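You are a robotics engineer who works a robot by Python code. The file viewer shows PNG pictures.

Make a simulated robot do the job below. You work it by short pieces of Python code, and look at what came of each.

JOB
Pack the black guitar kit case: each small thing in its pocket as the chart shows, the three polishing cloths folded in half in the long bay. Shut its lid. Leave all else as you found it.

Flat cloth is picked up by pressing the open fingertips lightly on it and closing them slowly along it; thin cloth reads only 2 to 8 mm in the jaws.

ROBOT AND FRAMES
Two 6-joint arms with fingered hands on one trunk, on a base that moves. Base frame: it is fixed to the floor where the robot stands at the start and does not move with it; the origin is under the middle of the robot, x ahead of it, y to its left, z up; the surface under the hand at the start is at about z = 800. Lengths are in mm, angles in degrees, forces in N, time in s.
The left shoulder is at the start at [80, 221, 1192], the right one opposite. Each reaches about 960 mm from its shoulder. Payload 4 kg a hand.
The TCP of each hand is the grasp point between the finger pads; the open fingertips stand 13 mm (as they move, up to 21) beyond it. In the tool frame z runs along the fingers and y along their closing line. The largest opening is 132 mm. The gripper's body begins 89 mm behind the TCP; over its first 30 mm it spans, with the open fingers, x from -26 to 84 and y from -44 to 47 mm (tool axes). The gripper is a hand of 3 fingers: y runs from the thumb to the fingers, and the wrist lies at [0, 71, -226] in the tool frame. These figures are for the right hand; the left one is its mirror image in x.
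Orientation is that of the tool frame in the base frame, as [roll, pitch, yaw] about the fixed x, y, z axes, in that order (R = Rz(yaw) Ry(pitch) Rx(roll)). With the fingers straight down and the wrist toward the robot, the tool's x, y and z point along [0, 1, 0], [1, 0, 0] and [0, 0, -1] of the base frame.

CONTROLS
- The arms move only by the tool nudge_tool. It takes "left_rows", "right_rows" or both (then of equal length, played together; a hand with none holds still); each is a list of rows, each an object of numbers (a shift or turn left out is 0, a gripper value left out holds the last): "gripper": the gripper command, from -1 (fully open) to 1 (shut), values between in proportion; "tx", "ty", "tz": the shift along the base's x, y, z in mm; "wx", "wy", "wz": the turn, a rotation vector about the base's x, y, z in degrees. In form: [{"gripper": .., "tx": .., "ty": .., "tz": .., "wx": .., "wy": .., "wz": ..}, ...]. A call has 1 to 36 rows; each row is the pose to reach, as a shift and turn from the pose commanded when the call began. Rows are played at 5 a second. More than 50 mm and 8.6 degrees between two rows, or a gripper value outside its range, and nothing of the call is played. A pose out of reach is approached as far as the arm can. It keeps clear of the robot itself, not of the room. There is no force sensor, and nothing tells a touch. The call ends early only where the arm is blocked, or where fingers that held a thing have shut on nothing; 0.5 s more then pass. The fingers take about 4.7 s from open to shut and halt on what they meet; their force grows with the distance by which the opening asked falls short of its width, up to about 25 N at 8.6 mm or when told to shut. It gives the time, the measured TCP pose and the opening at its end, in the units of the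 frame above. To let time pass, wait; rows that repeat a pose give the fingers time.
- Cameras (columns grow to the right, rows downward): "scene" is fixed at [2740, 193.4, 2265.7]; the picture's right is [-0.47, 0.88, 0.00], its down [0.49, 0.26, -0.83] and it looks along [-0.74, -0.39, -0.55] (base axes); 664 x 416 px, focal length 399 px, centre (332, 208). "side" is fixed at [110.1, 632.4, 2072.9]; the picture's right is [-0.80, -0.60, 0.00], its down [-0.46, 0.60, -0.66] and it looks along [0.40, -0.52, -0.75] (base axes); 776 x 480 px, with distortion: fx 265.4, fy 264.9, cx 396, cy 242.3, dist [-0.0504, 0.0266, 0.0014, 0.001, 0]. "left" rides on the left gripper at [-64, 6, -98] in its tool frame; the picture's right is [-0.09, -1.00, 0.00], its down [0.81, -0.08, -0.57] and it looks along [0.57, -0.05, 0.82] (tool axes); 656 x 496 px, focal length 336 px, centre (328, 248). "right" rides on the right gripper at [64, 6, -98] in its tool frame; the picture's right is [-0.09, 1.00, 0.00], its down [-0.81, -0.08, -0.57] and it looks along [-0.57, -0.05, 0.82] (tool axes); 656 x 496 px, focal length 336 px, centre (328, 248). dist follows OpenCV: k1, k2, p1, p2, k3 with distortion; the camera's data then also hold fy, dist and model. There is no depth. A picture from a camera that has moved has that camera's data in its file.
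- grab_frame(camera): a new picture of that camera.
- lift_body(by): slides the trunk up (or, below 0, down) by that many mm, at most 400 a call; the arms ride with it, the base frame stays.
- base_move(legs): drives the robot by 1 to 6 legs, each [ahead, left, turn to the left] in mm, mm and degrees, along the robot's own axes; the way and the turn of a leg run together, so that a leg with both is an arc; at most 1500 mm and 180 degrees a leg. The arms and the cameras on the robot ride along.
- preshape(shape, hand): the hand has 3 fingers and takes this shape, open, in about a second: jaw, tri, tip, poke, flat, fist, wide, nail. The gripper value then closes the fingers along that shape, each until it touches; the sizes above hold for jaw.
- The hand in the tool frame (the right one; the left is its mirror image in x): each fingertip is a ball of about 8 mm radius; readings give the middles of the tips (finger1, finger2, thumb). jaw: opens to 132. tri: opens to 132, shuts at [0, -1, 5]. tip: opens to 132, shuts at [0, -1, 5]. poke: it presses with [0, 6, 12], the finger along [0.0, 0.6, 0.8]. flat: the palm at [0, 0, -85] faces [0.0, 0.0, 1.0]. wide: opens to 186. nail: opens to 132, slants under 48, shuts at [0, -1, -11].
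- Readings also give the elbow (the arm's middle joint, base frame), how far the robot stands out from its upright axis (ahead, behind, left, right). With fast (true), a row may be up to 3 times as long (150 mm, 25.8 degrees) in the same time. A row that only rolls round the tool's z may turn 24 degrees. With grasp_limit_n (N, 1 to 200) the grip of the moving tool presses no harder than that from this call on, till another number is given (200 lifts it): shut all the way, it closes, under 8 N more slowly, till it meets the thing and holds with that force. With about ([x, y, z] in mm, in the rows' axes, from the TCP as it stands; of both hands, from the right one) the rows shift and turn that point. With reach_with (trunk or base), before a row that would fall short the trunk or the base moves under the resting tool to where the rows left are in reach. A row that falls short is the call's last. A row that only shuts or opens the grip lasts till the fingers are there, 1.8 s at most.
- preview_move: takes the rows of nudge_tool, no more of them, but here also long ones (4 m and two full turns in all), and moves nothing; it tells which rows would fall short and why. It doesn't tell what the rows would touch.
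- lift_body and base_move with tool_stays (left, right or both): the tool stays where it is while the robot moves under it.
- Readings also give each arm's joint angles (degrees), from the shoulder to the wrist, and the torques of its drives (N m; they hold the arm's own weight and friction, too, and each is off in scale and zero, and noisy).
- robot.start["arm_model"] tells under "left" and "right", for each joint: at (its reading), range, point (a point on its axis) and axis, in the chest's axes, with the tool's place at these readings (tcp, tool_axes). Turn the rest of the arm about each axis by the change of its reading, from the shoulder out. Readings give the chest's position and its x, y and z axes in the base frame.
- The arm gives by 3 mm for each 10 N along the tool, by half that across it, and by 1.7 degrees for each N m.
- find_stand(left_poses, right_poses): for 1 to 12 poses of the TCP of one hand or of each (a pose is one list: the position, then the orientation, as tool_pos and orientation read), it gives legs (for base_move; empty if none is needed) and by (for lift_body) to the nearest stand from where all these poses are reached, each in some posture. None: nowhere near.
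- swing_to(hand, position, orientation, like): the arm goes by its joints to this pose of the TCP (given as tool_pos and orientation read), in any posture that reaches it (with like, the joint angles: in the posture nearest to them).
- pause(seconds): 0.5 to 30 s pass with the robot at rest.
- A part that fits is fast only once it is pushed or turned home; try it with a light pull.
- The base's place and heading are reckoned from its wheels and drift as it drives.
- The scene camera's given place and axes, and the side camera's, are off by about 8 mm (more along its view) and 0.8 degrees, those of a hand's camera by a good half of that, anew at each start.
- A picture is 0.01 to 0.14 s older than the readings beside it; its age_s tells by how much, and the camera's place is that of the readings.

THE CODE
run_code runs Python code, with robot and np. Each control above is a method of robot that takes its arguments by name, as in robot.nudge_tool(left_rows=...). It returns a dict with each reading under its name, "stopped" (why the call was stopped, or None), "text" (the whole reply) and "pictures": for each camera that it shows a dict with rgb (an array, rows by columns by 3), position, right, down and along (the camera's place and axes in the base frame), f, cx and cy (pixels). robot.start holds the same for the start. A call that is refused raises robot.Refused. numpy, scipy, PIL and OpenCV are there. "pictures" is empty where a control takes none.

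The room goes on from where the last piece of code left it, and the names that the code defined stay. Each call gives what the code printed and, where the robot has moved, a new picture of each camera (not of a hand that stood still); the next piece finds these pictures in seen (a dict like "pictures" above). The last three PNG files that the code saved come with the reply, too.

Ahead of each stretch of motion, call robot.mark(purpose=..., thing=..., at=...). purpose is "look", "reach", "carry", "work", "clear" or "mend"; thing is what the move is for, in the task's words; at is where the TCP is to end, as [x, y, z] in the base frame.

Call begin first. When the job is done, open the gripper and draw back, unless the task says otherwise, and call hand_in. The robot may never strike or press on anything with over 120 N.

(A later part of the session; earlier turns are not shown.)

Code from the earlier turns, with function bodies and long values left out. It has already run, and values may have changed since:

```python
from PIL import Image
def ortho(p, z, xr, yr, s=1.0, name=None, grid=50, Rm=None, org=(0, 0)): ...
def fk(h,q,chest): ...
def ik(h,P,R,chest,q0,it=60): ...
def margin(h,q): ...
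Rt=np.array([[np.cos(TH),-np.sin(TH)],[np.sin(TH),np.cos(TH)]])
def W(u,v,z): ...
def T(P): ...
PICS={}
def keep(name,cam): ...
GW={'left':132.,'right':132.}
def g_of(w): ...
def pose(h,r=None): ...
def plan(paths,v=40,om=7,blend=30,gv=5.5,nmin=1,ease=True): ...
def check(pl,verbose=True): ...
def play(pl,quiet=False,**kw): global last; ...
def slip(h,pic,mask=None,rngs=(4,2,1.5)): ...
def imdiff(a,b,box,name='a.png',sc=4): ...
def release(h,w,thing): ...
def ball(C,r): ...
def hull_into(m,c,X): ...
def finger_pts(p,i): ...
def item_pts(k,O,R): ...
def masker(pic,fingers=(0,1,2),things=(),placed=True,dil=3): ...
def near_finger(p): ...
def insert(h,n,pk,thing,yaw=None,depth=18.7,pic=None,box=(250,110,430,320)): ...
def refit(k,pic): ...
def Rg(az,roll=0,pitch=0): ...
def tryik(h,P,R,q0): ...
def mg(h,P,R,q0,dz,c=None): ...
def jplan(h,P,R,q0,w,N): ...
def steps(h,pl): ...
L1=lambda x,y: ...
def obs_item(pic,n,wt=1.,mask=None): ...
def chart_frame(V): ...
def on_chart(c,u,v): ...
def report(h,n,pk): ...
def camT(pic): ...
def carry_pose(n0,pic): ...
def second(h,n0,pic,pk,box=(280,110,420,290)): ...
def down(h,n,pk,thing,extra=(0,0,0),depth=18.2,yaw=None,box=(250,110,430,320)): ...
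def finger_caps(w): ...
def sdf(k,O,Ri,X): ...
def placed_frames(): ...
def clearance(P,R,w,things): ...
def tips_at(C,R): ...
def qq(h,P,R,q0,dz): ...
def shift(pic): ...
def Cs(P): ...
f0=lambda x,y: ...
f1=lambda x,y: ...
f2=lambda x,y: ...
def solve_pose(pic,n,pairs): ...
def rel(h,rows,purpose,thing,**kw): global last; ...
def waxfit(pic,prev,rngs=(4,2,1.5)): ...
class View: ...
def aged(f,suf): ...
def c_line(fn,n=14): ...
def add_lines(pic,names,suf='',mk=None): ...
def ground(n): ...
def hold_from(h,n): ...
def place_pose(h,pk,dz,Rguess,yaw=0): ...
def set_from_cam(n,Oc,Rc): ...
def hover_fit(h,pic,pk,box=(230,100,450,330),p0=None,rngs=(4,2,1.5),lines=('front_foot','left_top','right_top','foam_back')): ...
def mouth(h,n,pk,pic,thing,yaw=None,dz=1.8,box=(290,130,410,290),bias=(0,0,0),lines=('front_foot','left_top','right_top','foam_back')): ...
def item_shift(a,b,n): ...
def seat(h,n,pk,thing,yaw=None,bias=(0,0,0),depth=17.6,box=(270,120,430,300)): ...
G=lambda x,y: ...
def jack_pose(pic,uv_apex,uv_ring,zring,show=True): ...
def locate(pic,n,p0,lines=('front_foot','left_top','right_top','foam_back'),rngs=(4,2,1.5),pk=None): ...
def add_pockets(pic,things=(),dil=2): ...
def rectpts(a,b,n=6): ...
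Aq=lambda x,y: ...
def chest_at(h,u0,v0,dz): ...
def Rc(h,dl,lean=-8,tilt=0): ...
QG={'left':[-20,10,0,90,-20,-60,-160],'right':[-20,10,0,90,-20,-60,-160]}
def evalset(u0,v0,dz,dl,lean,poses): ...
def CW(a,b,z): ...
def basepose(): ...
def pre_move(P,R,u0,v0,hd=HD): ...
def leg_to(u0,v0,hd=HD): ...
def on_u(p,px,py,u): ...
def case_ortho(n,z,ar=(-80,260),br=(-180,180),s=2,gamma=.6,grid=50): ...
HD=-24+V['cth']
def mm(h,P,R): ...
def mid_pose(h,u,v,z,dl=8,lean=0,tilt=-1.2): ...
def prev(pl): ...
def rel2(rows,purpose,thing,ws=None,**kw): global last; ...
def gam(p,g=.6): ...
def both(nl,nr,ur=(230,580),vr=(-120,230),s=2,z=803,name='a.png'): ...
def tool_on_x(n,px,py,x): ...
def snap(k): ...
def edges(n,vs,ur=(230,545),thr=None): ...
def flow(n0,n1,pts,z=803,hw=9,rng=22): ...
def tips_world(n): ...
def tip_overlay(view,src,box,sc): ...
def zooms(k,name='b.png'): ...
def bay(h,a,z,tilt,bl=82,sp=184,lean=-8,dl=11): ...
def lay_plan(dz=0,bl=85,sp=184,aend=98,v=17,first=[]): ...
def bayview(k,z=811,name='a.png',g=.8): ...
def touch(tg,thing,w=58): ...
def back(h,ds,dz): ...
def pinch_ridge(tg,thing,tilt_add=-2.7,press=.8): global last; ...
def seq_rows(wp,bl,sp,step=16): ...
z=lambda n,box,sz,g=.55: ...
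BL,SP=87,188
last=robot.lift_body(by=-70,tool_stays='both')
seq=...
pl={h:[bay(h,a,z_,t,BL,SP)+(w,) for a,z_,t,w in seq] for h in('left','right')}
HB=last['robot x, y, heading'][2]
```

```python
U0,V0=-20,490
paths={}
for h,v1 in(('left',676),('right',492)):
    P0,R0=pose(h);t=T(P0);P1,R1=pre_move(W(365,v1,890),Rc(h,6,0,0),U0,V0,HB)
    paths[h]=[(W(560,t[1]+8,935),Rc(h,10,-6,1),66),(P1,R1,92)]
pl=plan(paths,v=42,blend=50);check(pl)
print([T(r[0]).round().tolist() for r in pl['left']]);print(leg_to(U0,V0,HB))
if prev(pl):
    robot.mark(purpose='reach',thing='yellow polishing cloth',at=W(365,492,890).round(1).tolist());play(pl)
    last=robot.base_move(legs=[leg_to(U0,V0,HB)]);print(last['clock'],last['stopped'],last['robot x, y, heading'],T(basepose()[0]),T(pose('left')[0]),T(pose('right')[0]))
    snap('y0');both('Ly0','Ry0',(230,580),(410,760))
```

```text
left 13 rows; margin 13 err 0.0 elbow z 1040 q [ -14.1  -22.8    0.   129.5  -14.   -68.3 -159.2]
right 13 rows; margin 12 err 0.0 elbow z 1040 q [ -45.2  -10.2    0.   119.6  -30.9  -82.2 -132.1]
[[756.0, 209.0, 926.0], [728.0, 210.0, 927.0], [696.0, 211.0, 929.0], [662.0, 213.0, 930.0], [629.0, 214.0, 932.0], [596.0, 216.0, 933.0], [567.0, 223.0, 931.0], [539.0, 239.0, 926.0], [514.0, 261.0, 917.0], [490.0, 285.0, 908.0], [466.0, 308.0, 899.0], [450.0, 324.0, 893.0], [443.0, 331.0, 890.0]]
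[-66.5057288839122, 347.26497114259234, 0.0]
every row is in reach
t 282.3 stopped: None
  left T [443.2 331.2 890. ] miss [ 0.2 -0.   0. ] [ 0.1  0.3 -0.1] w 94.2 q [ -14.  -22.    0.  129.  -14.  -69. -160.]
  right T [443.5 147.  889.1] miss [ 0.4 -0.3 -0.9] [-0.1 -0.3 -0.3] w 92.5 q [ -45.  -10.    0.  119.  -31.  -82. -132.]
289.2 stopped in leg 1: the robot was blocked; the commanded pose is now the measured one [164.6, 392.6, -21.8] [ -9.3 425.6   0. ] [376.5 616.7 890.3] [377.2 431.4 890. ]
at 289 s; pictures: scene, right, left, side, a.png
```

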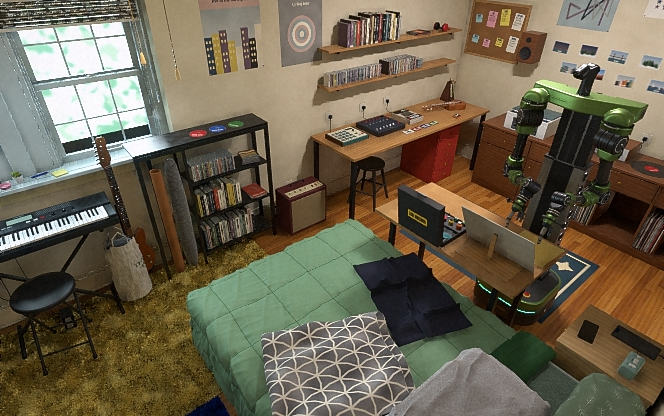

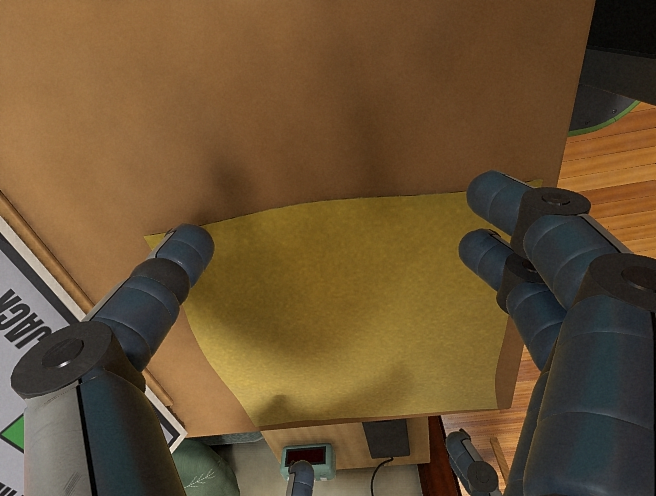

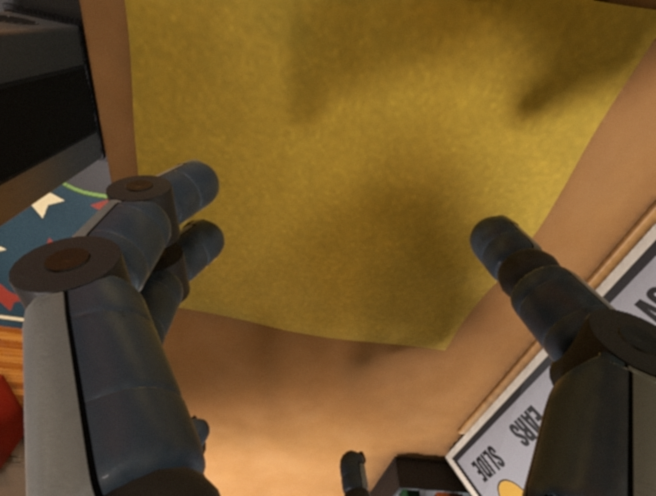

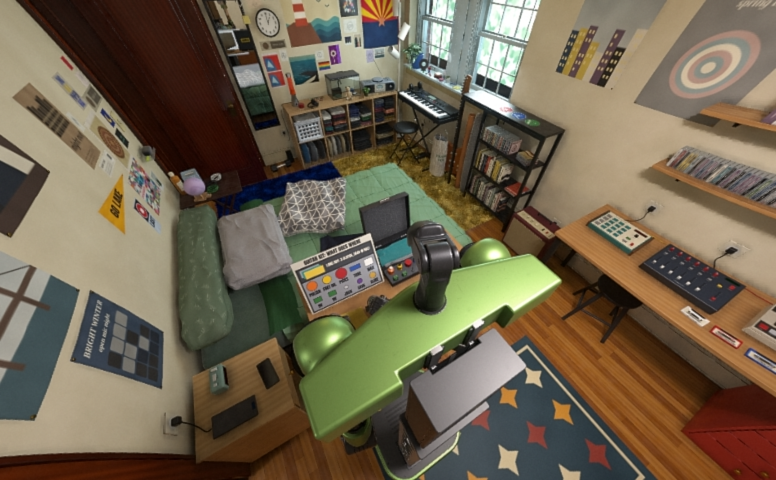

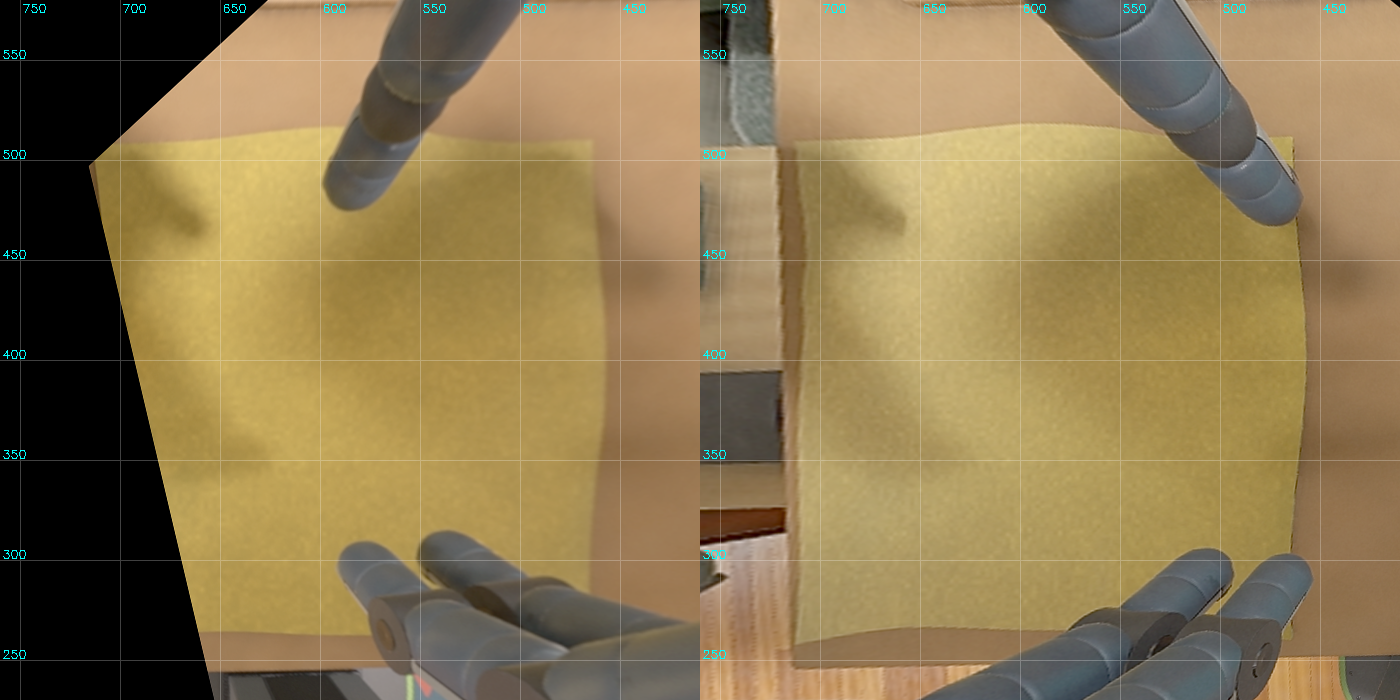

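```python
print(last['text'])
keep('sc_y0','scene');keep('s_y0','side')
A=gam2=lambda p:(255*(p['rgb']/255.)**.65).astype(np.uint8)
Image.fromarray(np.hstack([np.array(Image.fromarray(A(PICS[n])).crop((440,190,620,360)).resize((900,850),Image.LANCZOS)) for n in('sc_c0','sc_y0')])).save('a.png')
Image.fromarray(np.hstack([np.array(Image.fromarray(A(PICS[n])).crop((180,200,480,480)).resize((900,840),Image.LANCZOS)) for n in('s_c0','s_y0')])).save('b.png')
```

```text
clock: 289.2
left_tool_pos: [594.8, 410.2, 890.3]
left_orientation: [180.0, -0.3, -106.1]
left_gripper_width: 94.2
left_shape: tip
left_fingertips: [[-11.7, 53.6, 5.8], [11.8, 53.5, 6.3], [-0.4, -54.9, 4.0]]
left_joint angles: [-13.8, -22.2, 0.0, 129.2, -13.6, -68.4, -159.5]
left_joint torques: [-0.71, 3.42, -0.43, 7.88, 0.09, 0.18, 0.23]
left_elbow: [240.0, 632.0, 1055.0]
right_tool_pos: [520.1, 240.7, 890.0]
right_orientation: [-179.7, -0.2, -118.3]
right_gripper_width: 92.5
right_shape: tip
right_fingertips: [[11.9, 53.8, 4.4], [-12.5, 53.6, 5.0], [0.1, -54.9, 3.9]]
right_joint angles: [-44.7, -10.1, 0.0, 119.3, -31.0, -81.8, -132.2]
right_joint torques: [2.33, 3.73, 1.13, 9.13, -0.81, 0.17, -0.22]
right_elbow: [135.0, 149.0, 1041.0]
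trunk travel left (down, up): [-669.0, 171.0]
robot x, y, heading: [164.6, 392.6, -21.8]
stands out: [470.0, 290.0, 310.0, 320.0]
chest position: [185.9, 391.0, 1417.9]
chest axes: [[0.9268, -0.3755, -0.0117], [0.3755, 0.9268, -0.0021], [0.0116, -0.0025, 0.9999]]
stopped in leg 1: the robot was blocked; the commanded pose is now the measured one
at 289 s; pictures: a.png, b.png
```

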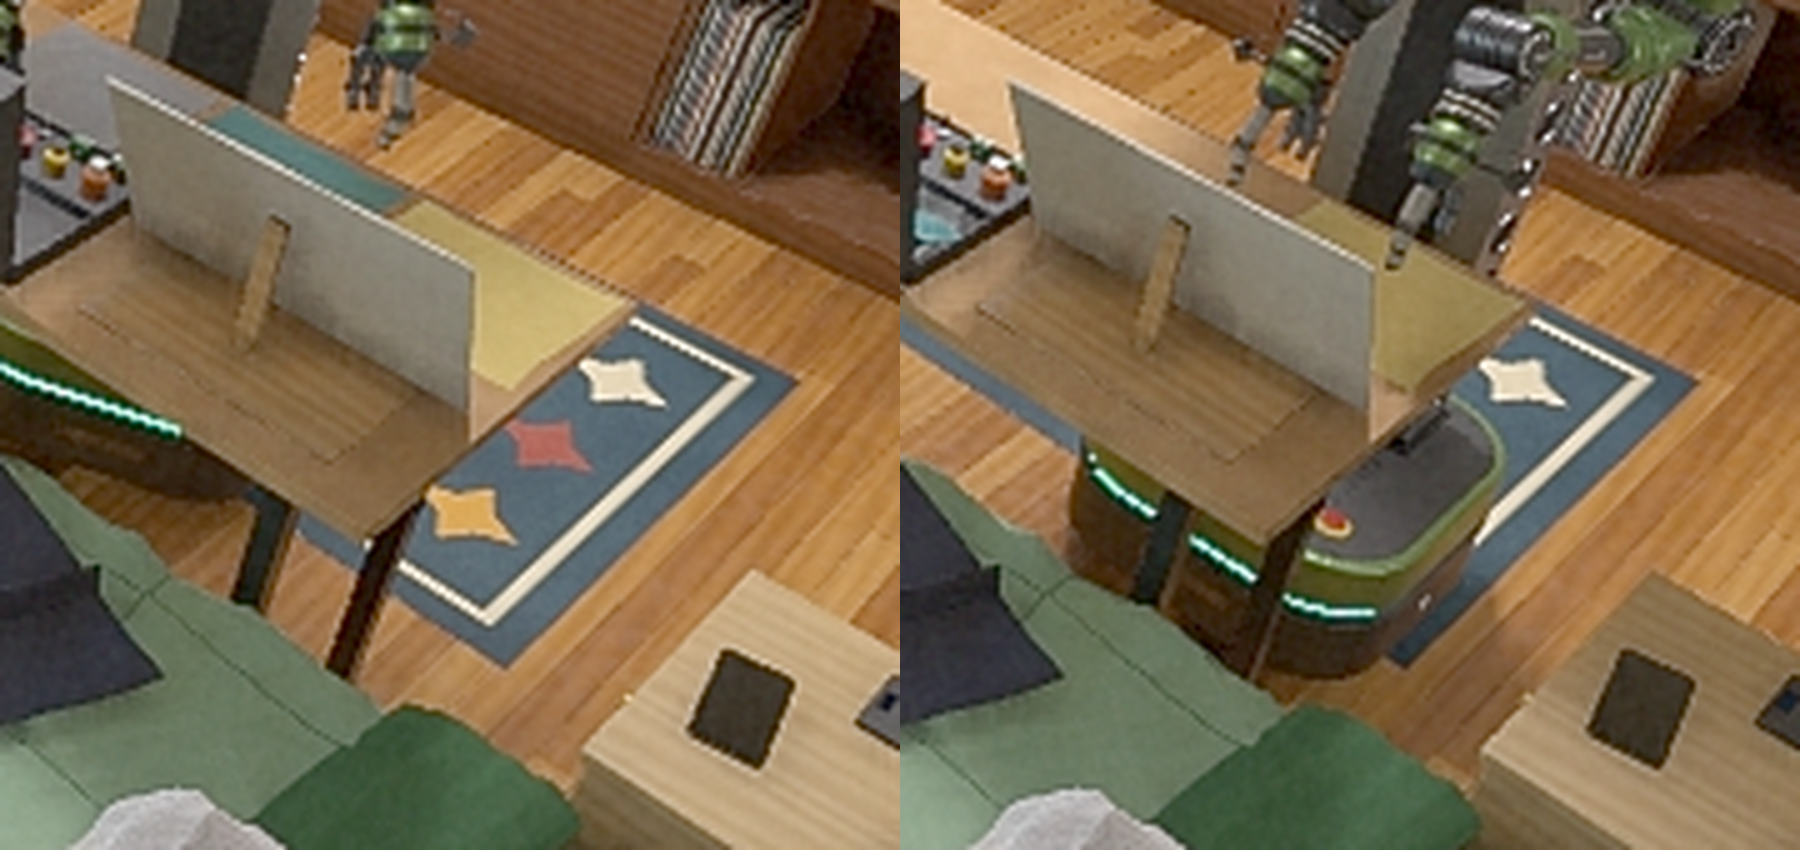

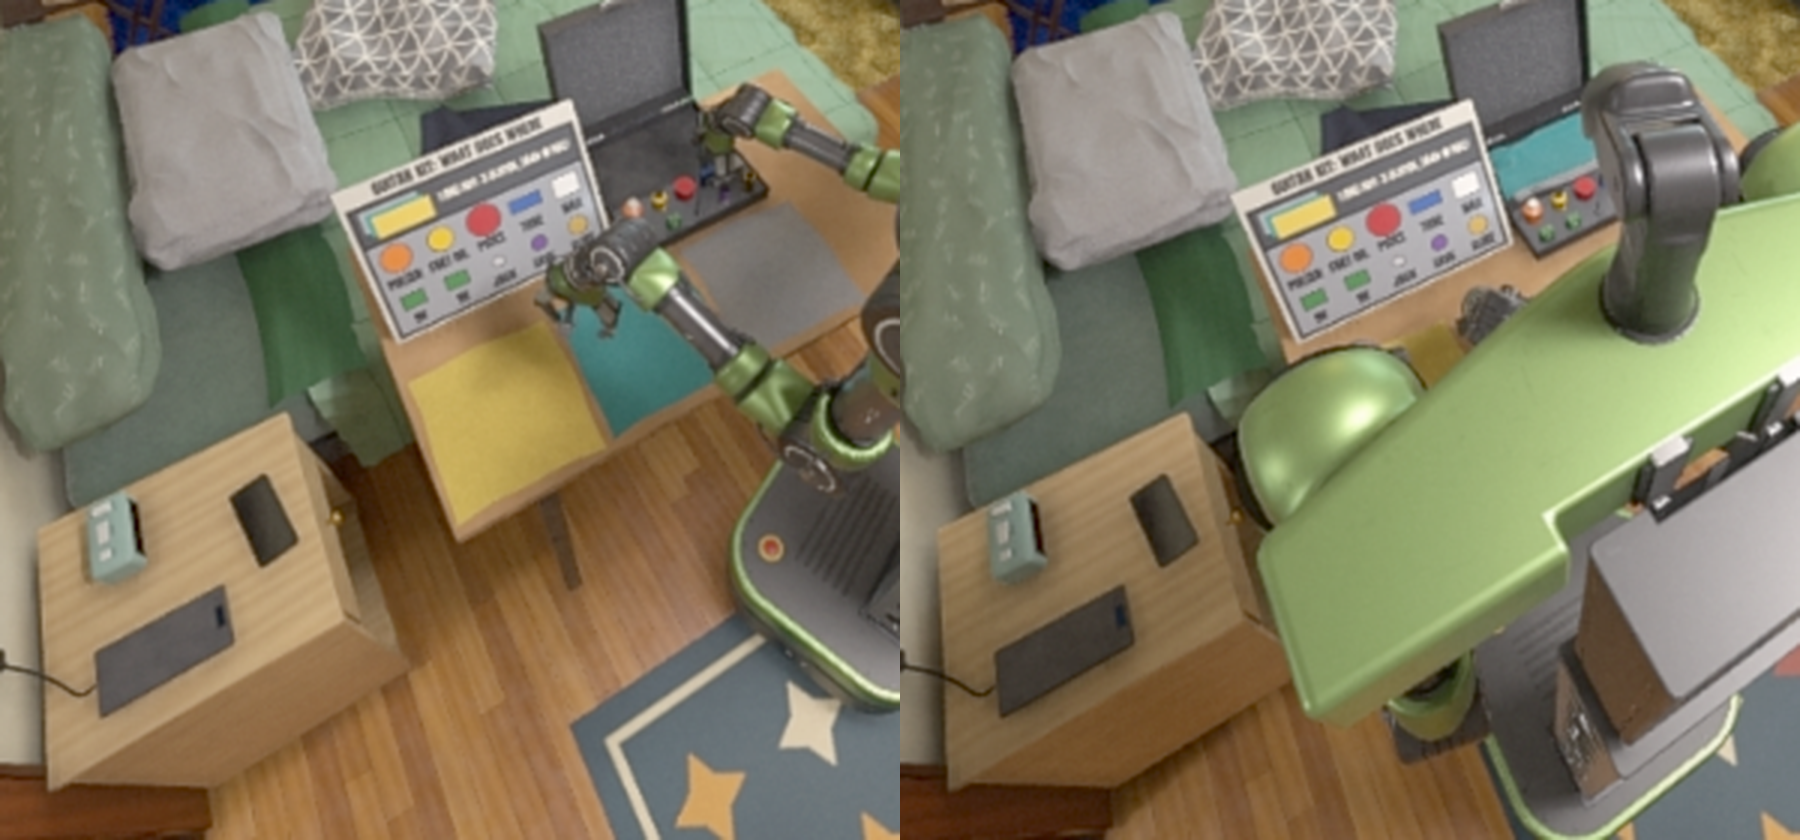

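```python
for dl,lean in[(10,0),(12,0),(12,-2.5),(14,-2.5)]:
    print(dl,lean,[mm('left',W(u,678,z_),Rc('left',dl,lean,t)) for u,z_,t in[(360,815,-1),(346,815,-1),(350,818,-8),(367,815,-2),(380,880,0)]])
```

```text
10 0 ['  4(j7)', '  4(j7)', '  2(j7)', '  3(j7)', '  2(j7)']
12 0 ['  7(j7)', '  7(j7)', '  5(j7)', '  6(j7)', '  5(j7)']
12 -2.5 ['  9(j7)', ' 10(j7)', '  7(j7)', '  9(j7)', '  7(j7)']
14 -2.5 [' 12(j7)', ' 13(j7)', '  9(j7)', ' 12(j7)', '  9(j7)']
at 289 s; pictures: none, as the robot has not moved
```

```python
tg={'left':(360,676,13,-2.5,-.8),'right':(359.6,494,3,0,-1.0)}
zt={'left':814.3,'right':814.8}
paths={};fin={}
for h,(u,v,dl,lean,t) in tg.items():
    P1,R1=mid_pose(h,u,v,zt[h],dl,lean,t);fin[h]=(P1,R1);paths[h]=[(P1+[0,0,32],R1,92),(P1+[0,0,7],R1,92)]
pl=plan(paths,v=28,ease=False,blend=20)
for h in tg:
    for dz in(3,1,0): pl[h].append((fin[h][0]+[0,0,dz],fin[h][1],92))
assert check(pl) and prev(pl)
robot.mark(purpose='reach',thing='yellow polishing cloth',at=pl['right'][-1][0].round(1).tolist());play(pl)
for h in tg: print(h,last[h+'_fingertips'],last[h+'_joint torques'])
snap('y1');both('Ly1','Ry1',(230,580),(410,760))
```

```text
left 7 rows; margin 11 err 0.0 elbow z 1059 q [  -3.8  -25.1    0.   118.5  -15.3  -56.  -159.9]
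right 7 rows; margin 31 err 0.0 elbow z 1041 q [ -52.8   -5.7    0.   102.7  -33.2  -74.7 -121.6]
every row is in reach
t 291.2 stopped: None
  left T [360.5 674.8 814.9] miss [-0.  -1.3  0.6] [ 0.1 -0.2 -0. ] w 94.2 q [  -4.  -25.    0.  119.  -15.  -56. -160.]
  right T [360.4 492.  815.3] miss [-0.  -2.1  0.5] [-0.  -0.2 -0.1] w 92.5 q [ -53.   -6.    0.  103.  -34.  -75. -122.]
left [[-11.7, 53.6, 5.8], [11.8, 53.5, 6.3], [-0.4, -54.9, 4.0]] [-0.86, 2.23, -0.28, 7.88, -0.05, 0.16, 0.24]
right [[11.9, 53.8, 4.4], [-12.5, 53.6, 5.0], [0.1, -54.9, 3.9]] [2.77, 4.58, 1.32, 9.19, -0.69, 0.17, -0.26]
at 291 s; pictures: scene, right, left, side, a.png
```

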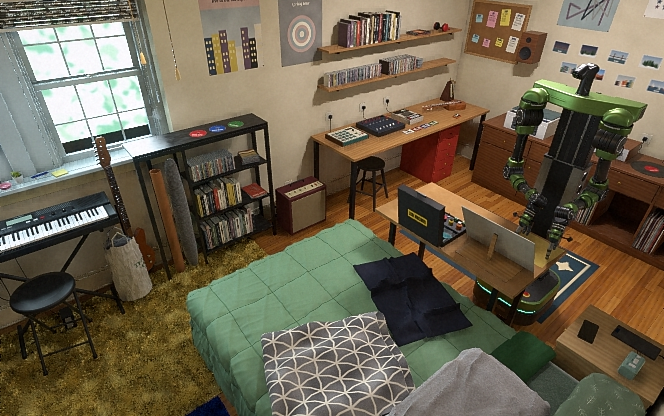

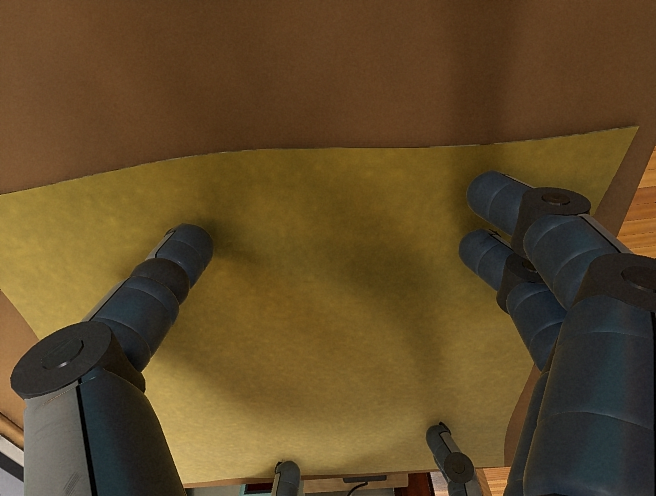

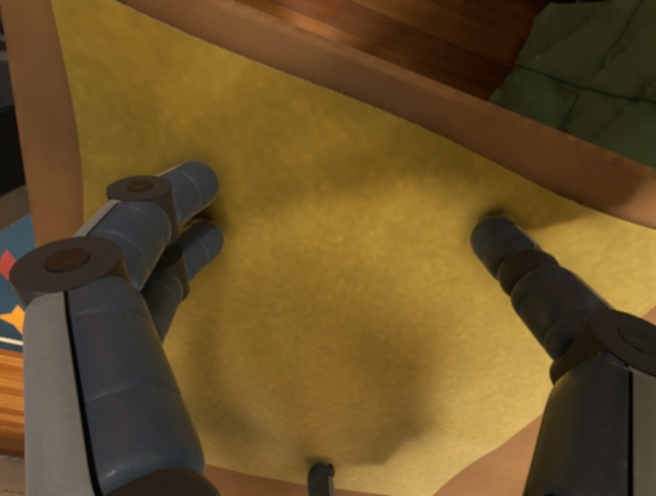

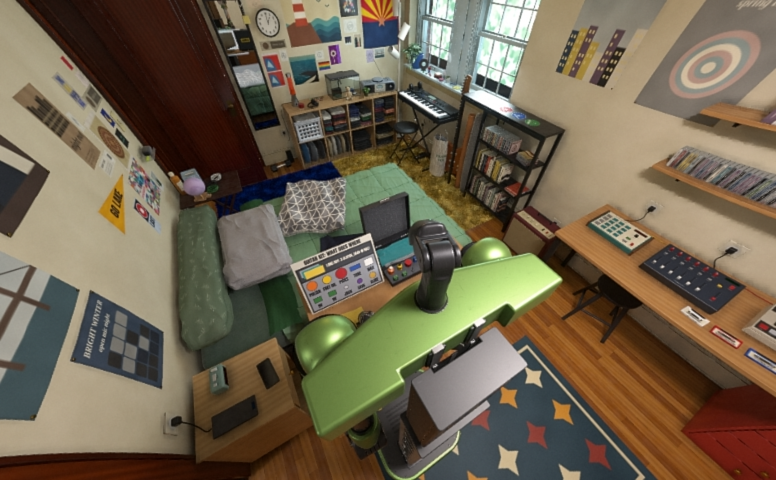

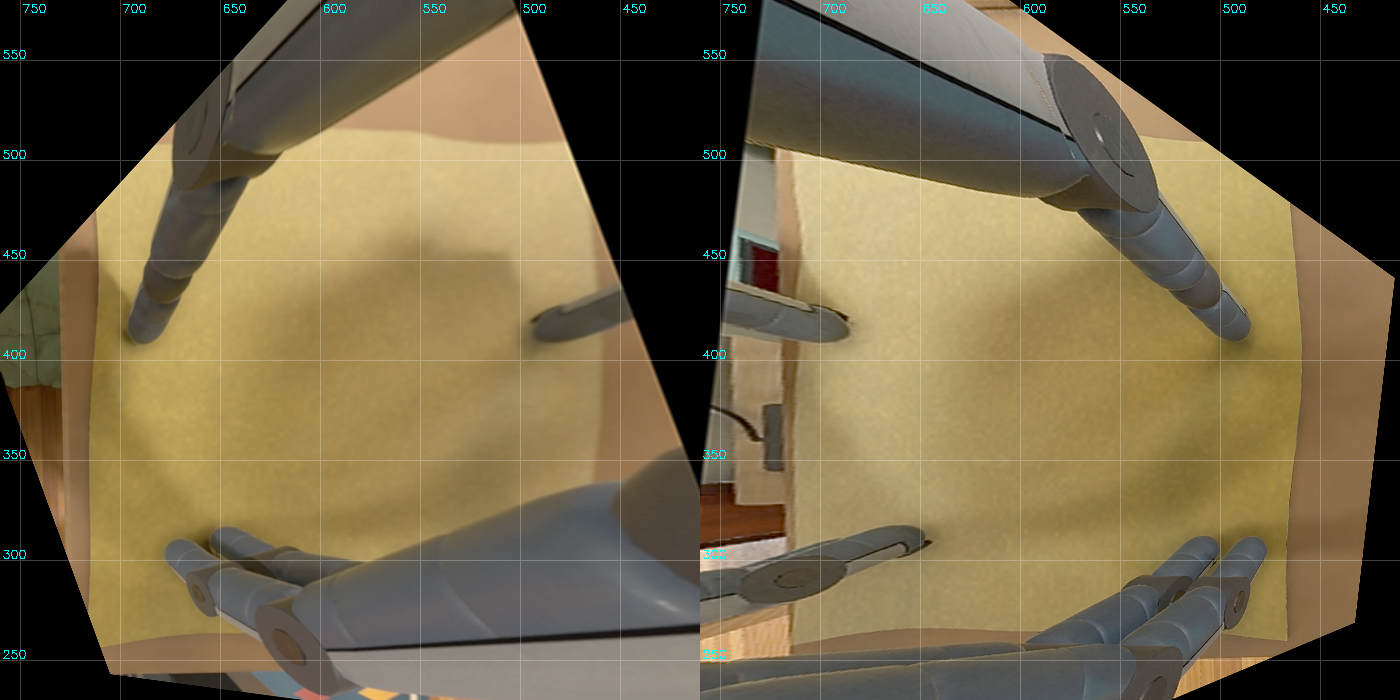

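```python
rel2({'left':[(0,1,-.9)],'right':[(0,1.5,-.9)]},'reach','yellow polishing cloth')
```

```text
t 292.0 None
left moved [-0.   0.1 -0.2] T [360.5 674.9 814.7] w 80.5 [[-11.6, 47.4, 6.7], [12.5, 49.1, 5.1], [0.4, -48.5, 3.6]] [-1.05, 1.62, -0.34, 7.0, 0.15, -0.07, 0.24]
right moved [-0.3  0.9 -0.4] T [360.2 492.9 814.9] w 92.5 [[11.9, 53.8, 4.4], [-12.5, 53.6, 5.0], [0.1, -54.9, 3.9]] [1.86, 5.0, 0.88, 8.56, -0.05, 0.34, -0.06]
at 292 s; pictures: scene, left, side
```

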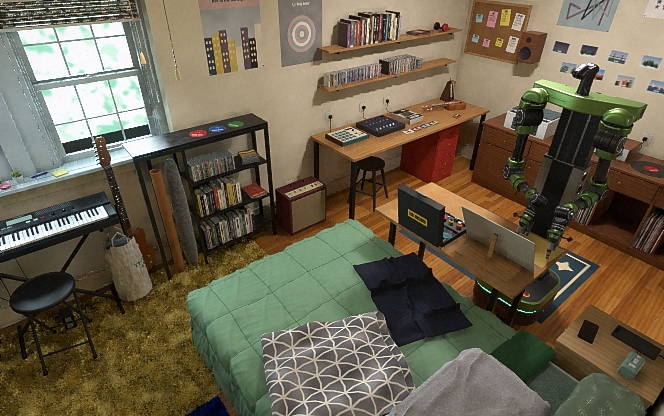

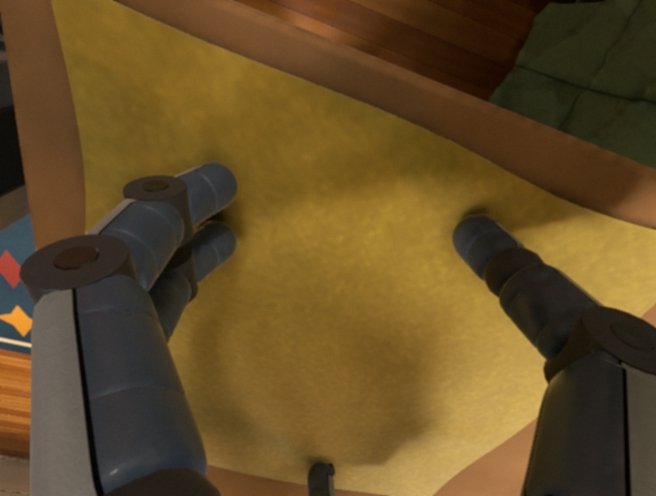

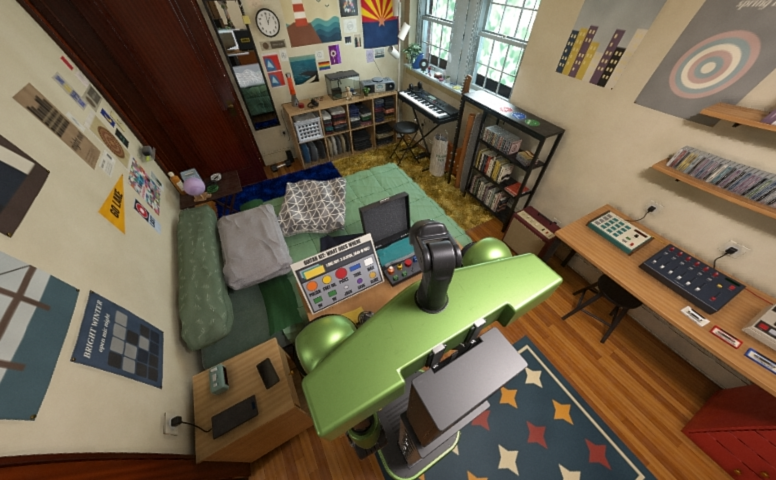

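```python
snap('y2')
a=ortho(gam(PICS['Ly1']),803,(240,520),(560,740),3,None,50,Rm=Rt);b=ortho(gam(PICS['Ly2']),803,(240,520),(560,740),3,None,50,Rm=Rt)
Image.fromarray(np.hstack([a,b,np.clip(128+3*(b.astype(int)-a),0,255).astype(np.uint8)])).save('a.png')
print(flow('Ly1','Ly2',[(440,700),(440,630),(385,680),(360,670),(335,680),(290,695)],hw=8,rng=9))
```

```text
[((440, 700), np.float64(-2.0), np.float64(-0.3), 0.78), ((440, 630), np.float64(0.0), np.float64(0.0), 0.86), ((385, 680), np.float64(0.0), np.float64(0.0), 0.85), ((360, 670), np.float64(0.0), np.float64(0.0), 0.92), ((335, 680), np.float64(0.3), np.float64(0.0), 0.81), ((290, 695), np.float64(0.3), np.float64(0.0), 0.84)]
at 292 s; pictures: a.png
```

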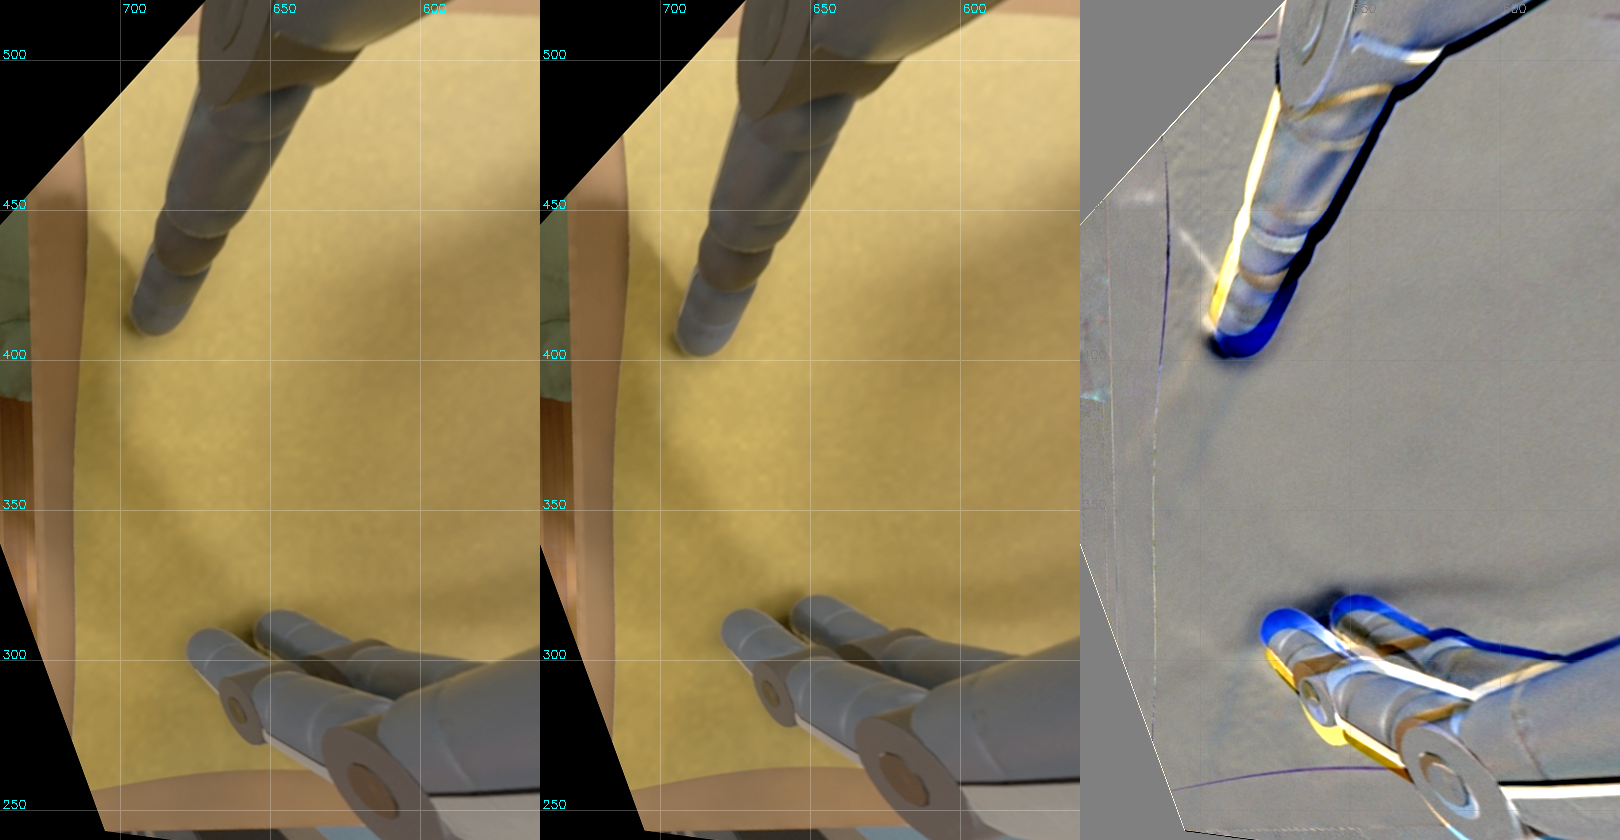

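```python
def stage1(spec,thing):
    global last
    a={}
    for h,(w0,w1,d) in spec.items():
        r=back(h,np.linspace(0,d,7)[1:],0);ws=np.linspace(w0,w1,7)[1:]
        a[h+'_rows']=[dict(zip(('tx','ty','tz'),[round(float(x),2) for x in W(*q)]),gripper=g_of(w)) for q,w in zip(r,ws)];GW[h]=w1
    robot.mark(purpose='reach',thing=thing,at=(pose(h)[0]+W(*r[-1])).round(1).tolist())
    last=robot.nudge_tool(**a);print(last['clock'],last['stopped'])
    for h in spec: print(h,T(pose(h)[0]),last[h+'_gripper_width'],last[h+'_fingertips'])
stage1({'left':(81,61,12.5),'right':(92,69,13)},'yellow polishing cloth')
snap('y3');both('Ly3','Ry3',(230,580),(410,760))
```

```text
293.8 None
left [349.5 672.5 814.8] 61.0 [[-11.6, 37.8, 5.2], [12.4, 37.8, 4.6], [0.0, -39.6, 3.8]]
right [347.5 493.7 815. ] 69.2 [[11.8, 41.4, 5.1], [-11.7, 42.2, 5.6], [0.4, -43.9, 4.5]]
at 294 s; pictures: scene, right, left, side, a.png
```

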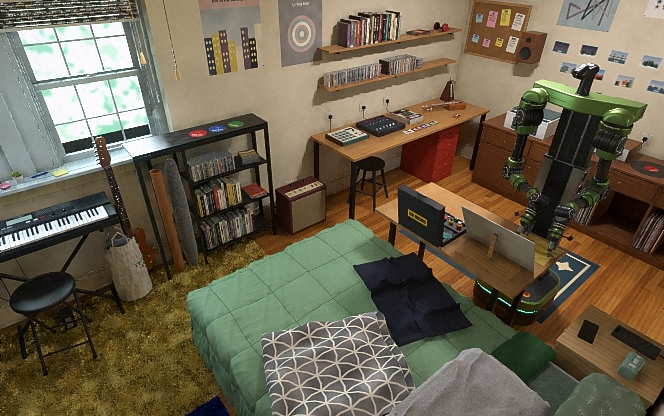

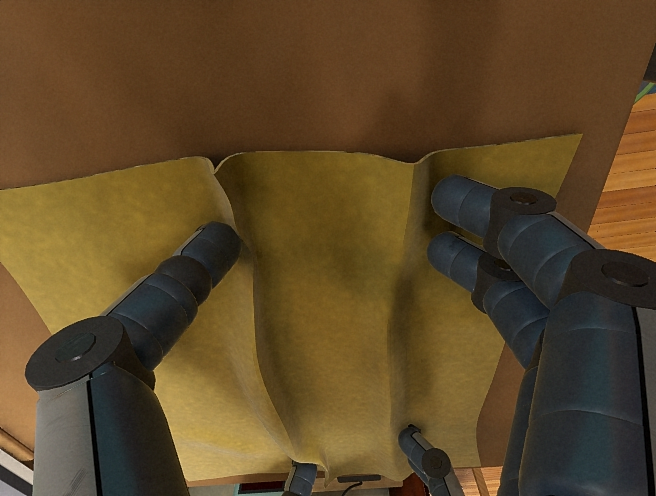

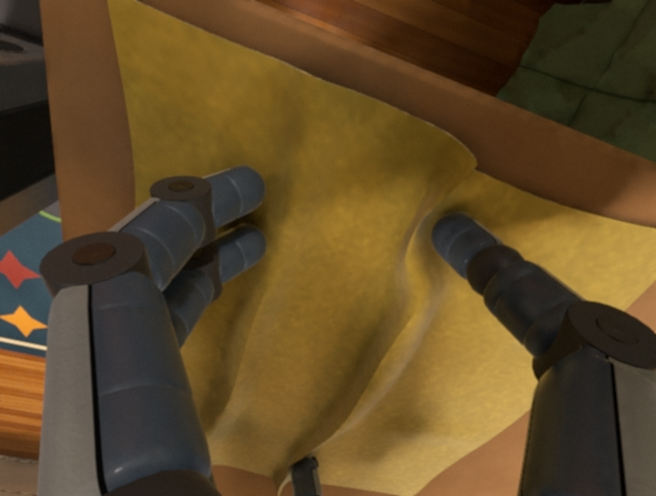

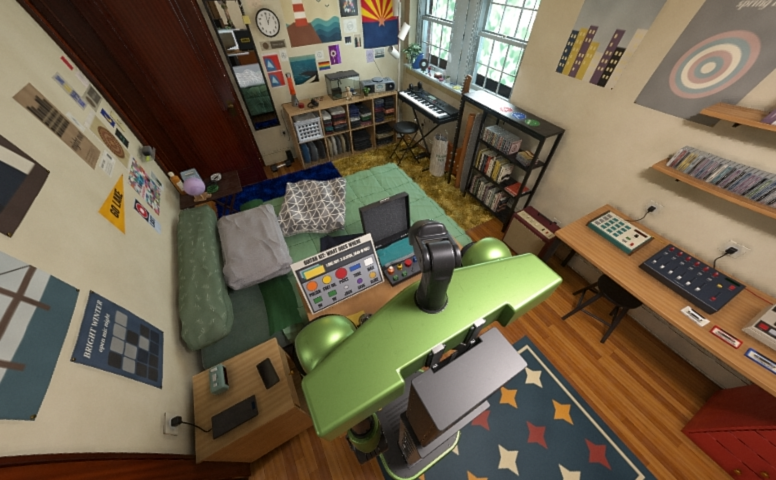

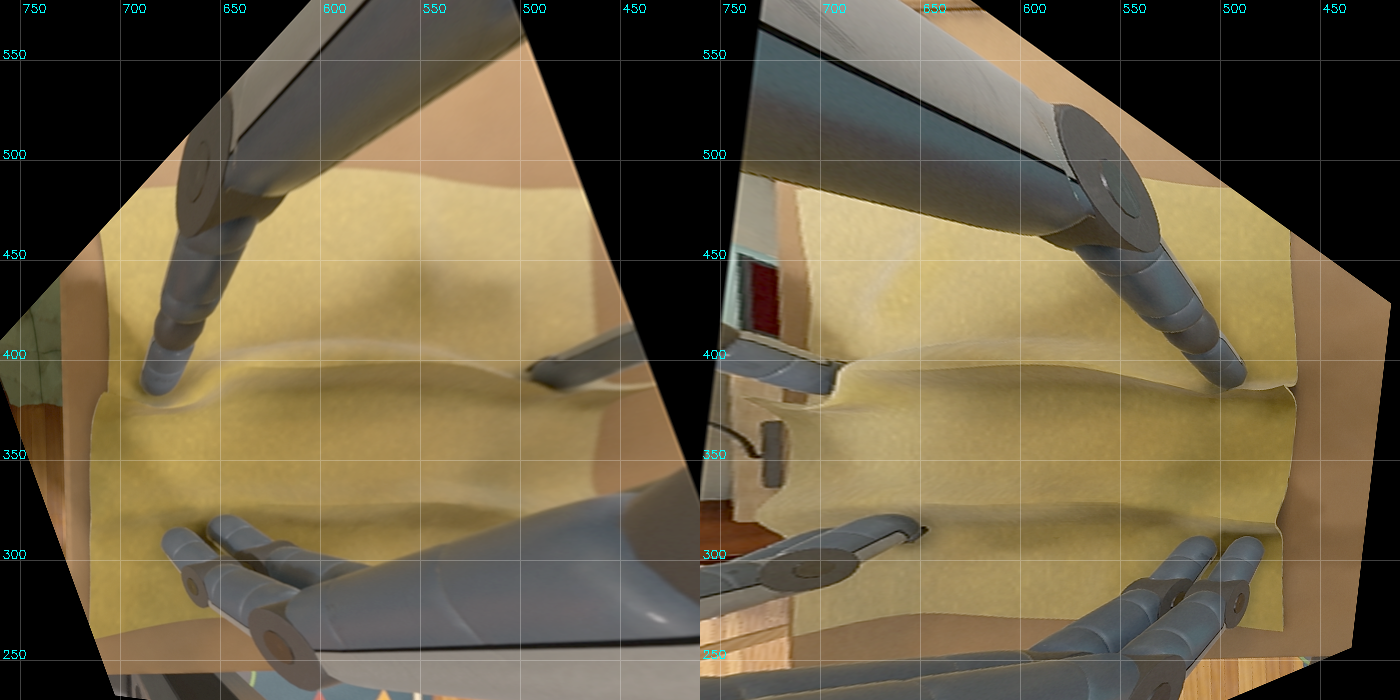

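```python
def pinch2(spec,thing):
    rows={};N=13
    for h,(uc,dl,lean) in spec.items():
        P0,R0=pose(h);w0=last[h+'_gripper_width'];y=R0[:,1].copy();y[2]=0;y/=np.linalg.norm(y)
        tt=lambda w:np.array([0,-(w/2+8.5),4.2])
        X0=P0+R0@tt(w0);d=(uc+6-T(X0)[0])/T(y)[0]
        ws=[w0,w0-2]+list(np.linspace(w0-2,13,N-2)[1:])+[7.5,2,-3,-5,-5];rows[h]=[]
        for i,w in enumerate(ws):
            t=np.interp(w,[-5,5,20,40],[-4,-5,-8,-11]) if i>0 else -6.5
            s=np.interp(w,[-5,0,20,40,w0],[1,.9,.48,.12,0])
            R1=Rc(h,dl,lean,t);rows[h].append((X0+y*d*s-R1@tt(w),R1,w if w>12 else 0))
    assert check(rows) and prev(rows)
    robot.mark(purpose='reach',thing=thing,at=rows['right'][-1][0].round(1).tolist())
    play(rows,grasp_limit_n=10)
    for h in spec: print(h,last[h+'_fingertips'],last[h+'_joint torques'])
pinch2({'left':(366.5,13.3,-2.5),'right':(363,3,0)},'yellow polishing cloth')
snap('y4');both('Ly4','Ry4',(230,580),(410,760));zooms('y4')
```

```text
left 17 rows; margin 8 err 0.0 elbow z 1051 q [  -2.9  -22.2    0.   117.2  -13.8  -60.6 -162.1]
right 17 rows; margin 33 err 0.0 elbow z 1040 q [ -50.9   -4.1    0.   101.6  -29.9  -76.1 -124.4]
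every row is in reach
t 297.7 stopped: None
  left T [366.2 676.4 816.9] miss [-1.  -0.2  2. ] [0.  0.1 0.1] w 0.0 q [  -3.  -22.    0.  118.  -14.  -61. -162.]
  right T [364.6 494.2 817.2] miss [1.5 0.2 2.3] [ 0.2 -0.1 -0.1] w 0.0 q [ -51.   -4.    0.  102.  -30.  -76. -124.]
left [[-11.8, 5.2, 6.0], [12.1, 8.0, 6.9], [0.2, -8.2, 6.9]] [-0.65, 1.13, -0.24, 5.21, 0.33, -0.3, 0.24]
right [[11.5, 5.8, 6.6], [-12.1, 4.3, 5.9], [-0.3, -8.7, 6.2]] [1.2, 2.82, 1.05, 5.33, 0.65, -0.76, -0.17]
at 298 s; pictures: scene, right, left, side, a.png, b.png
```

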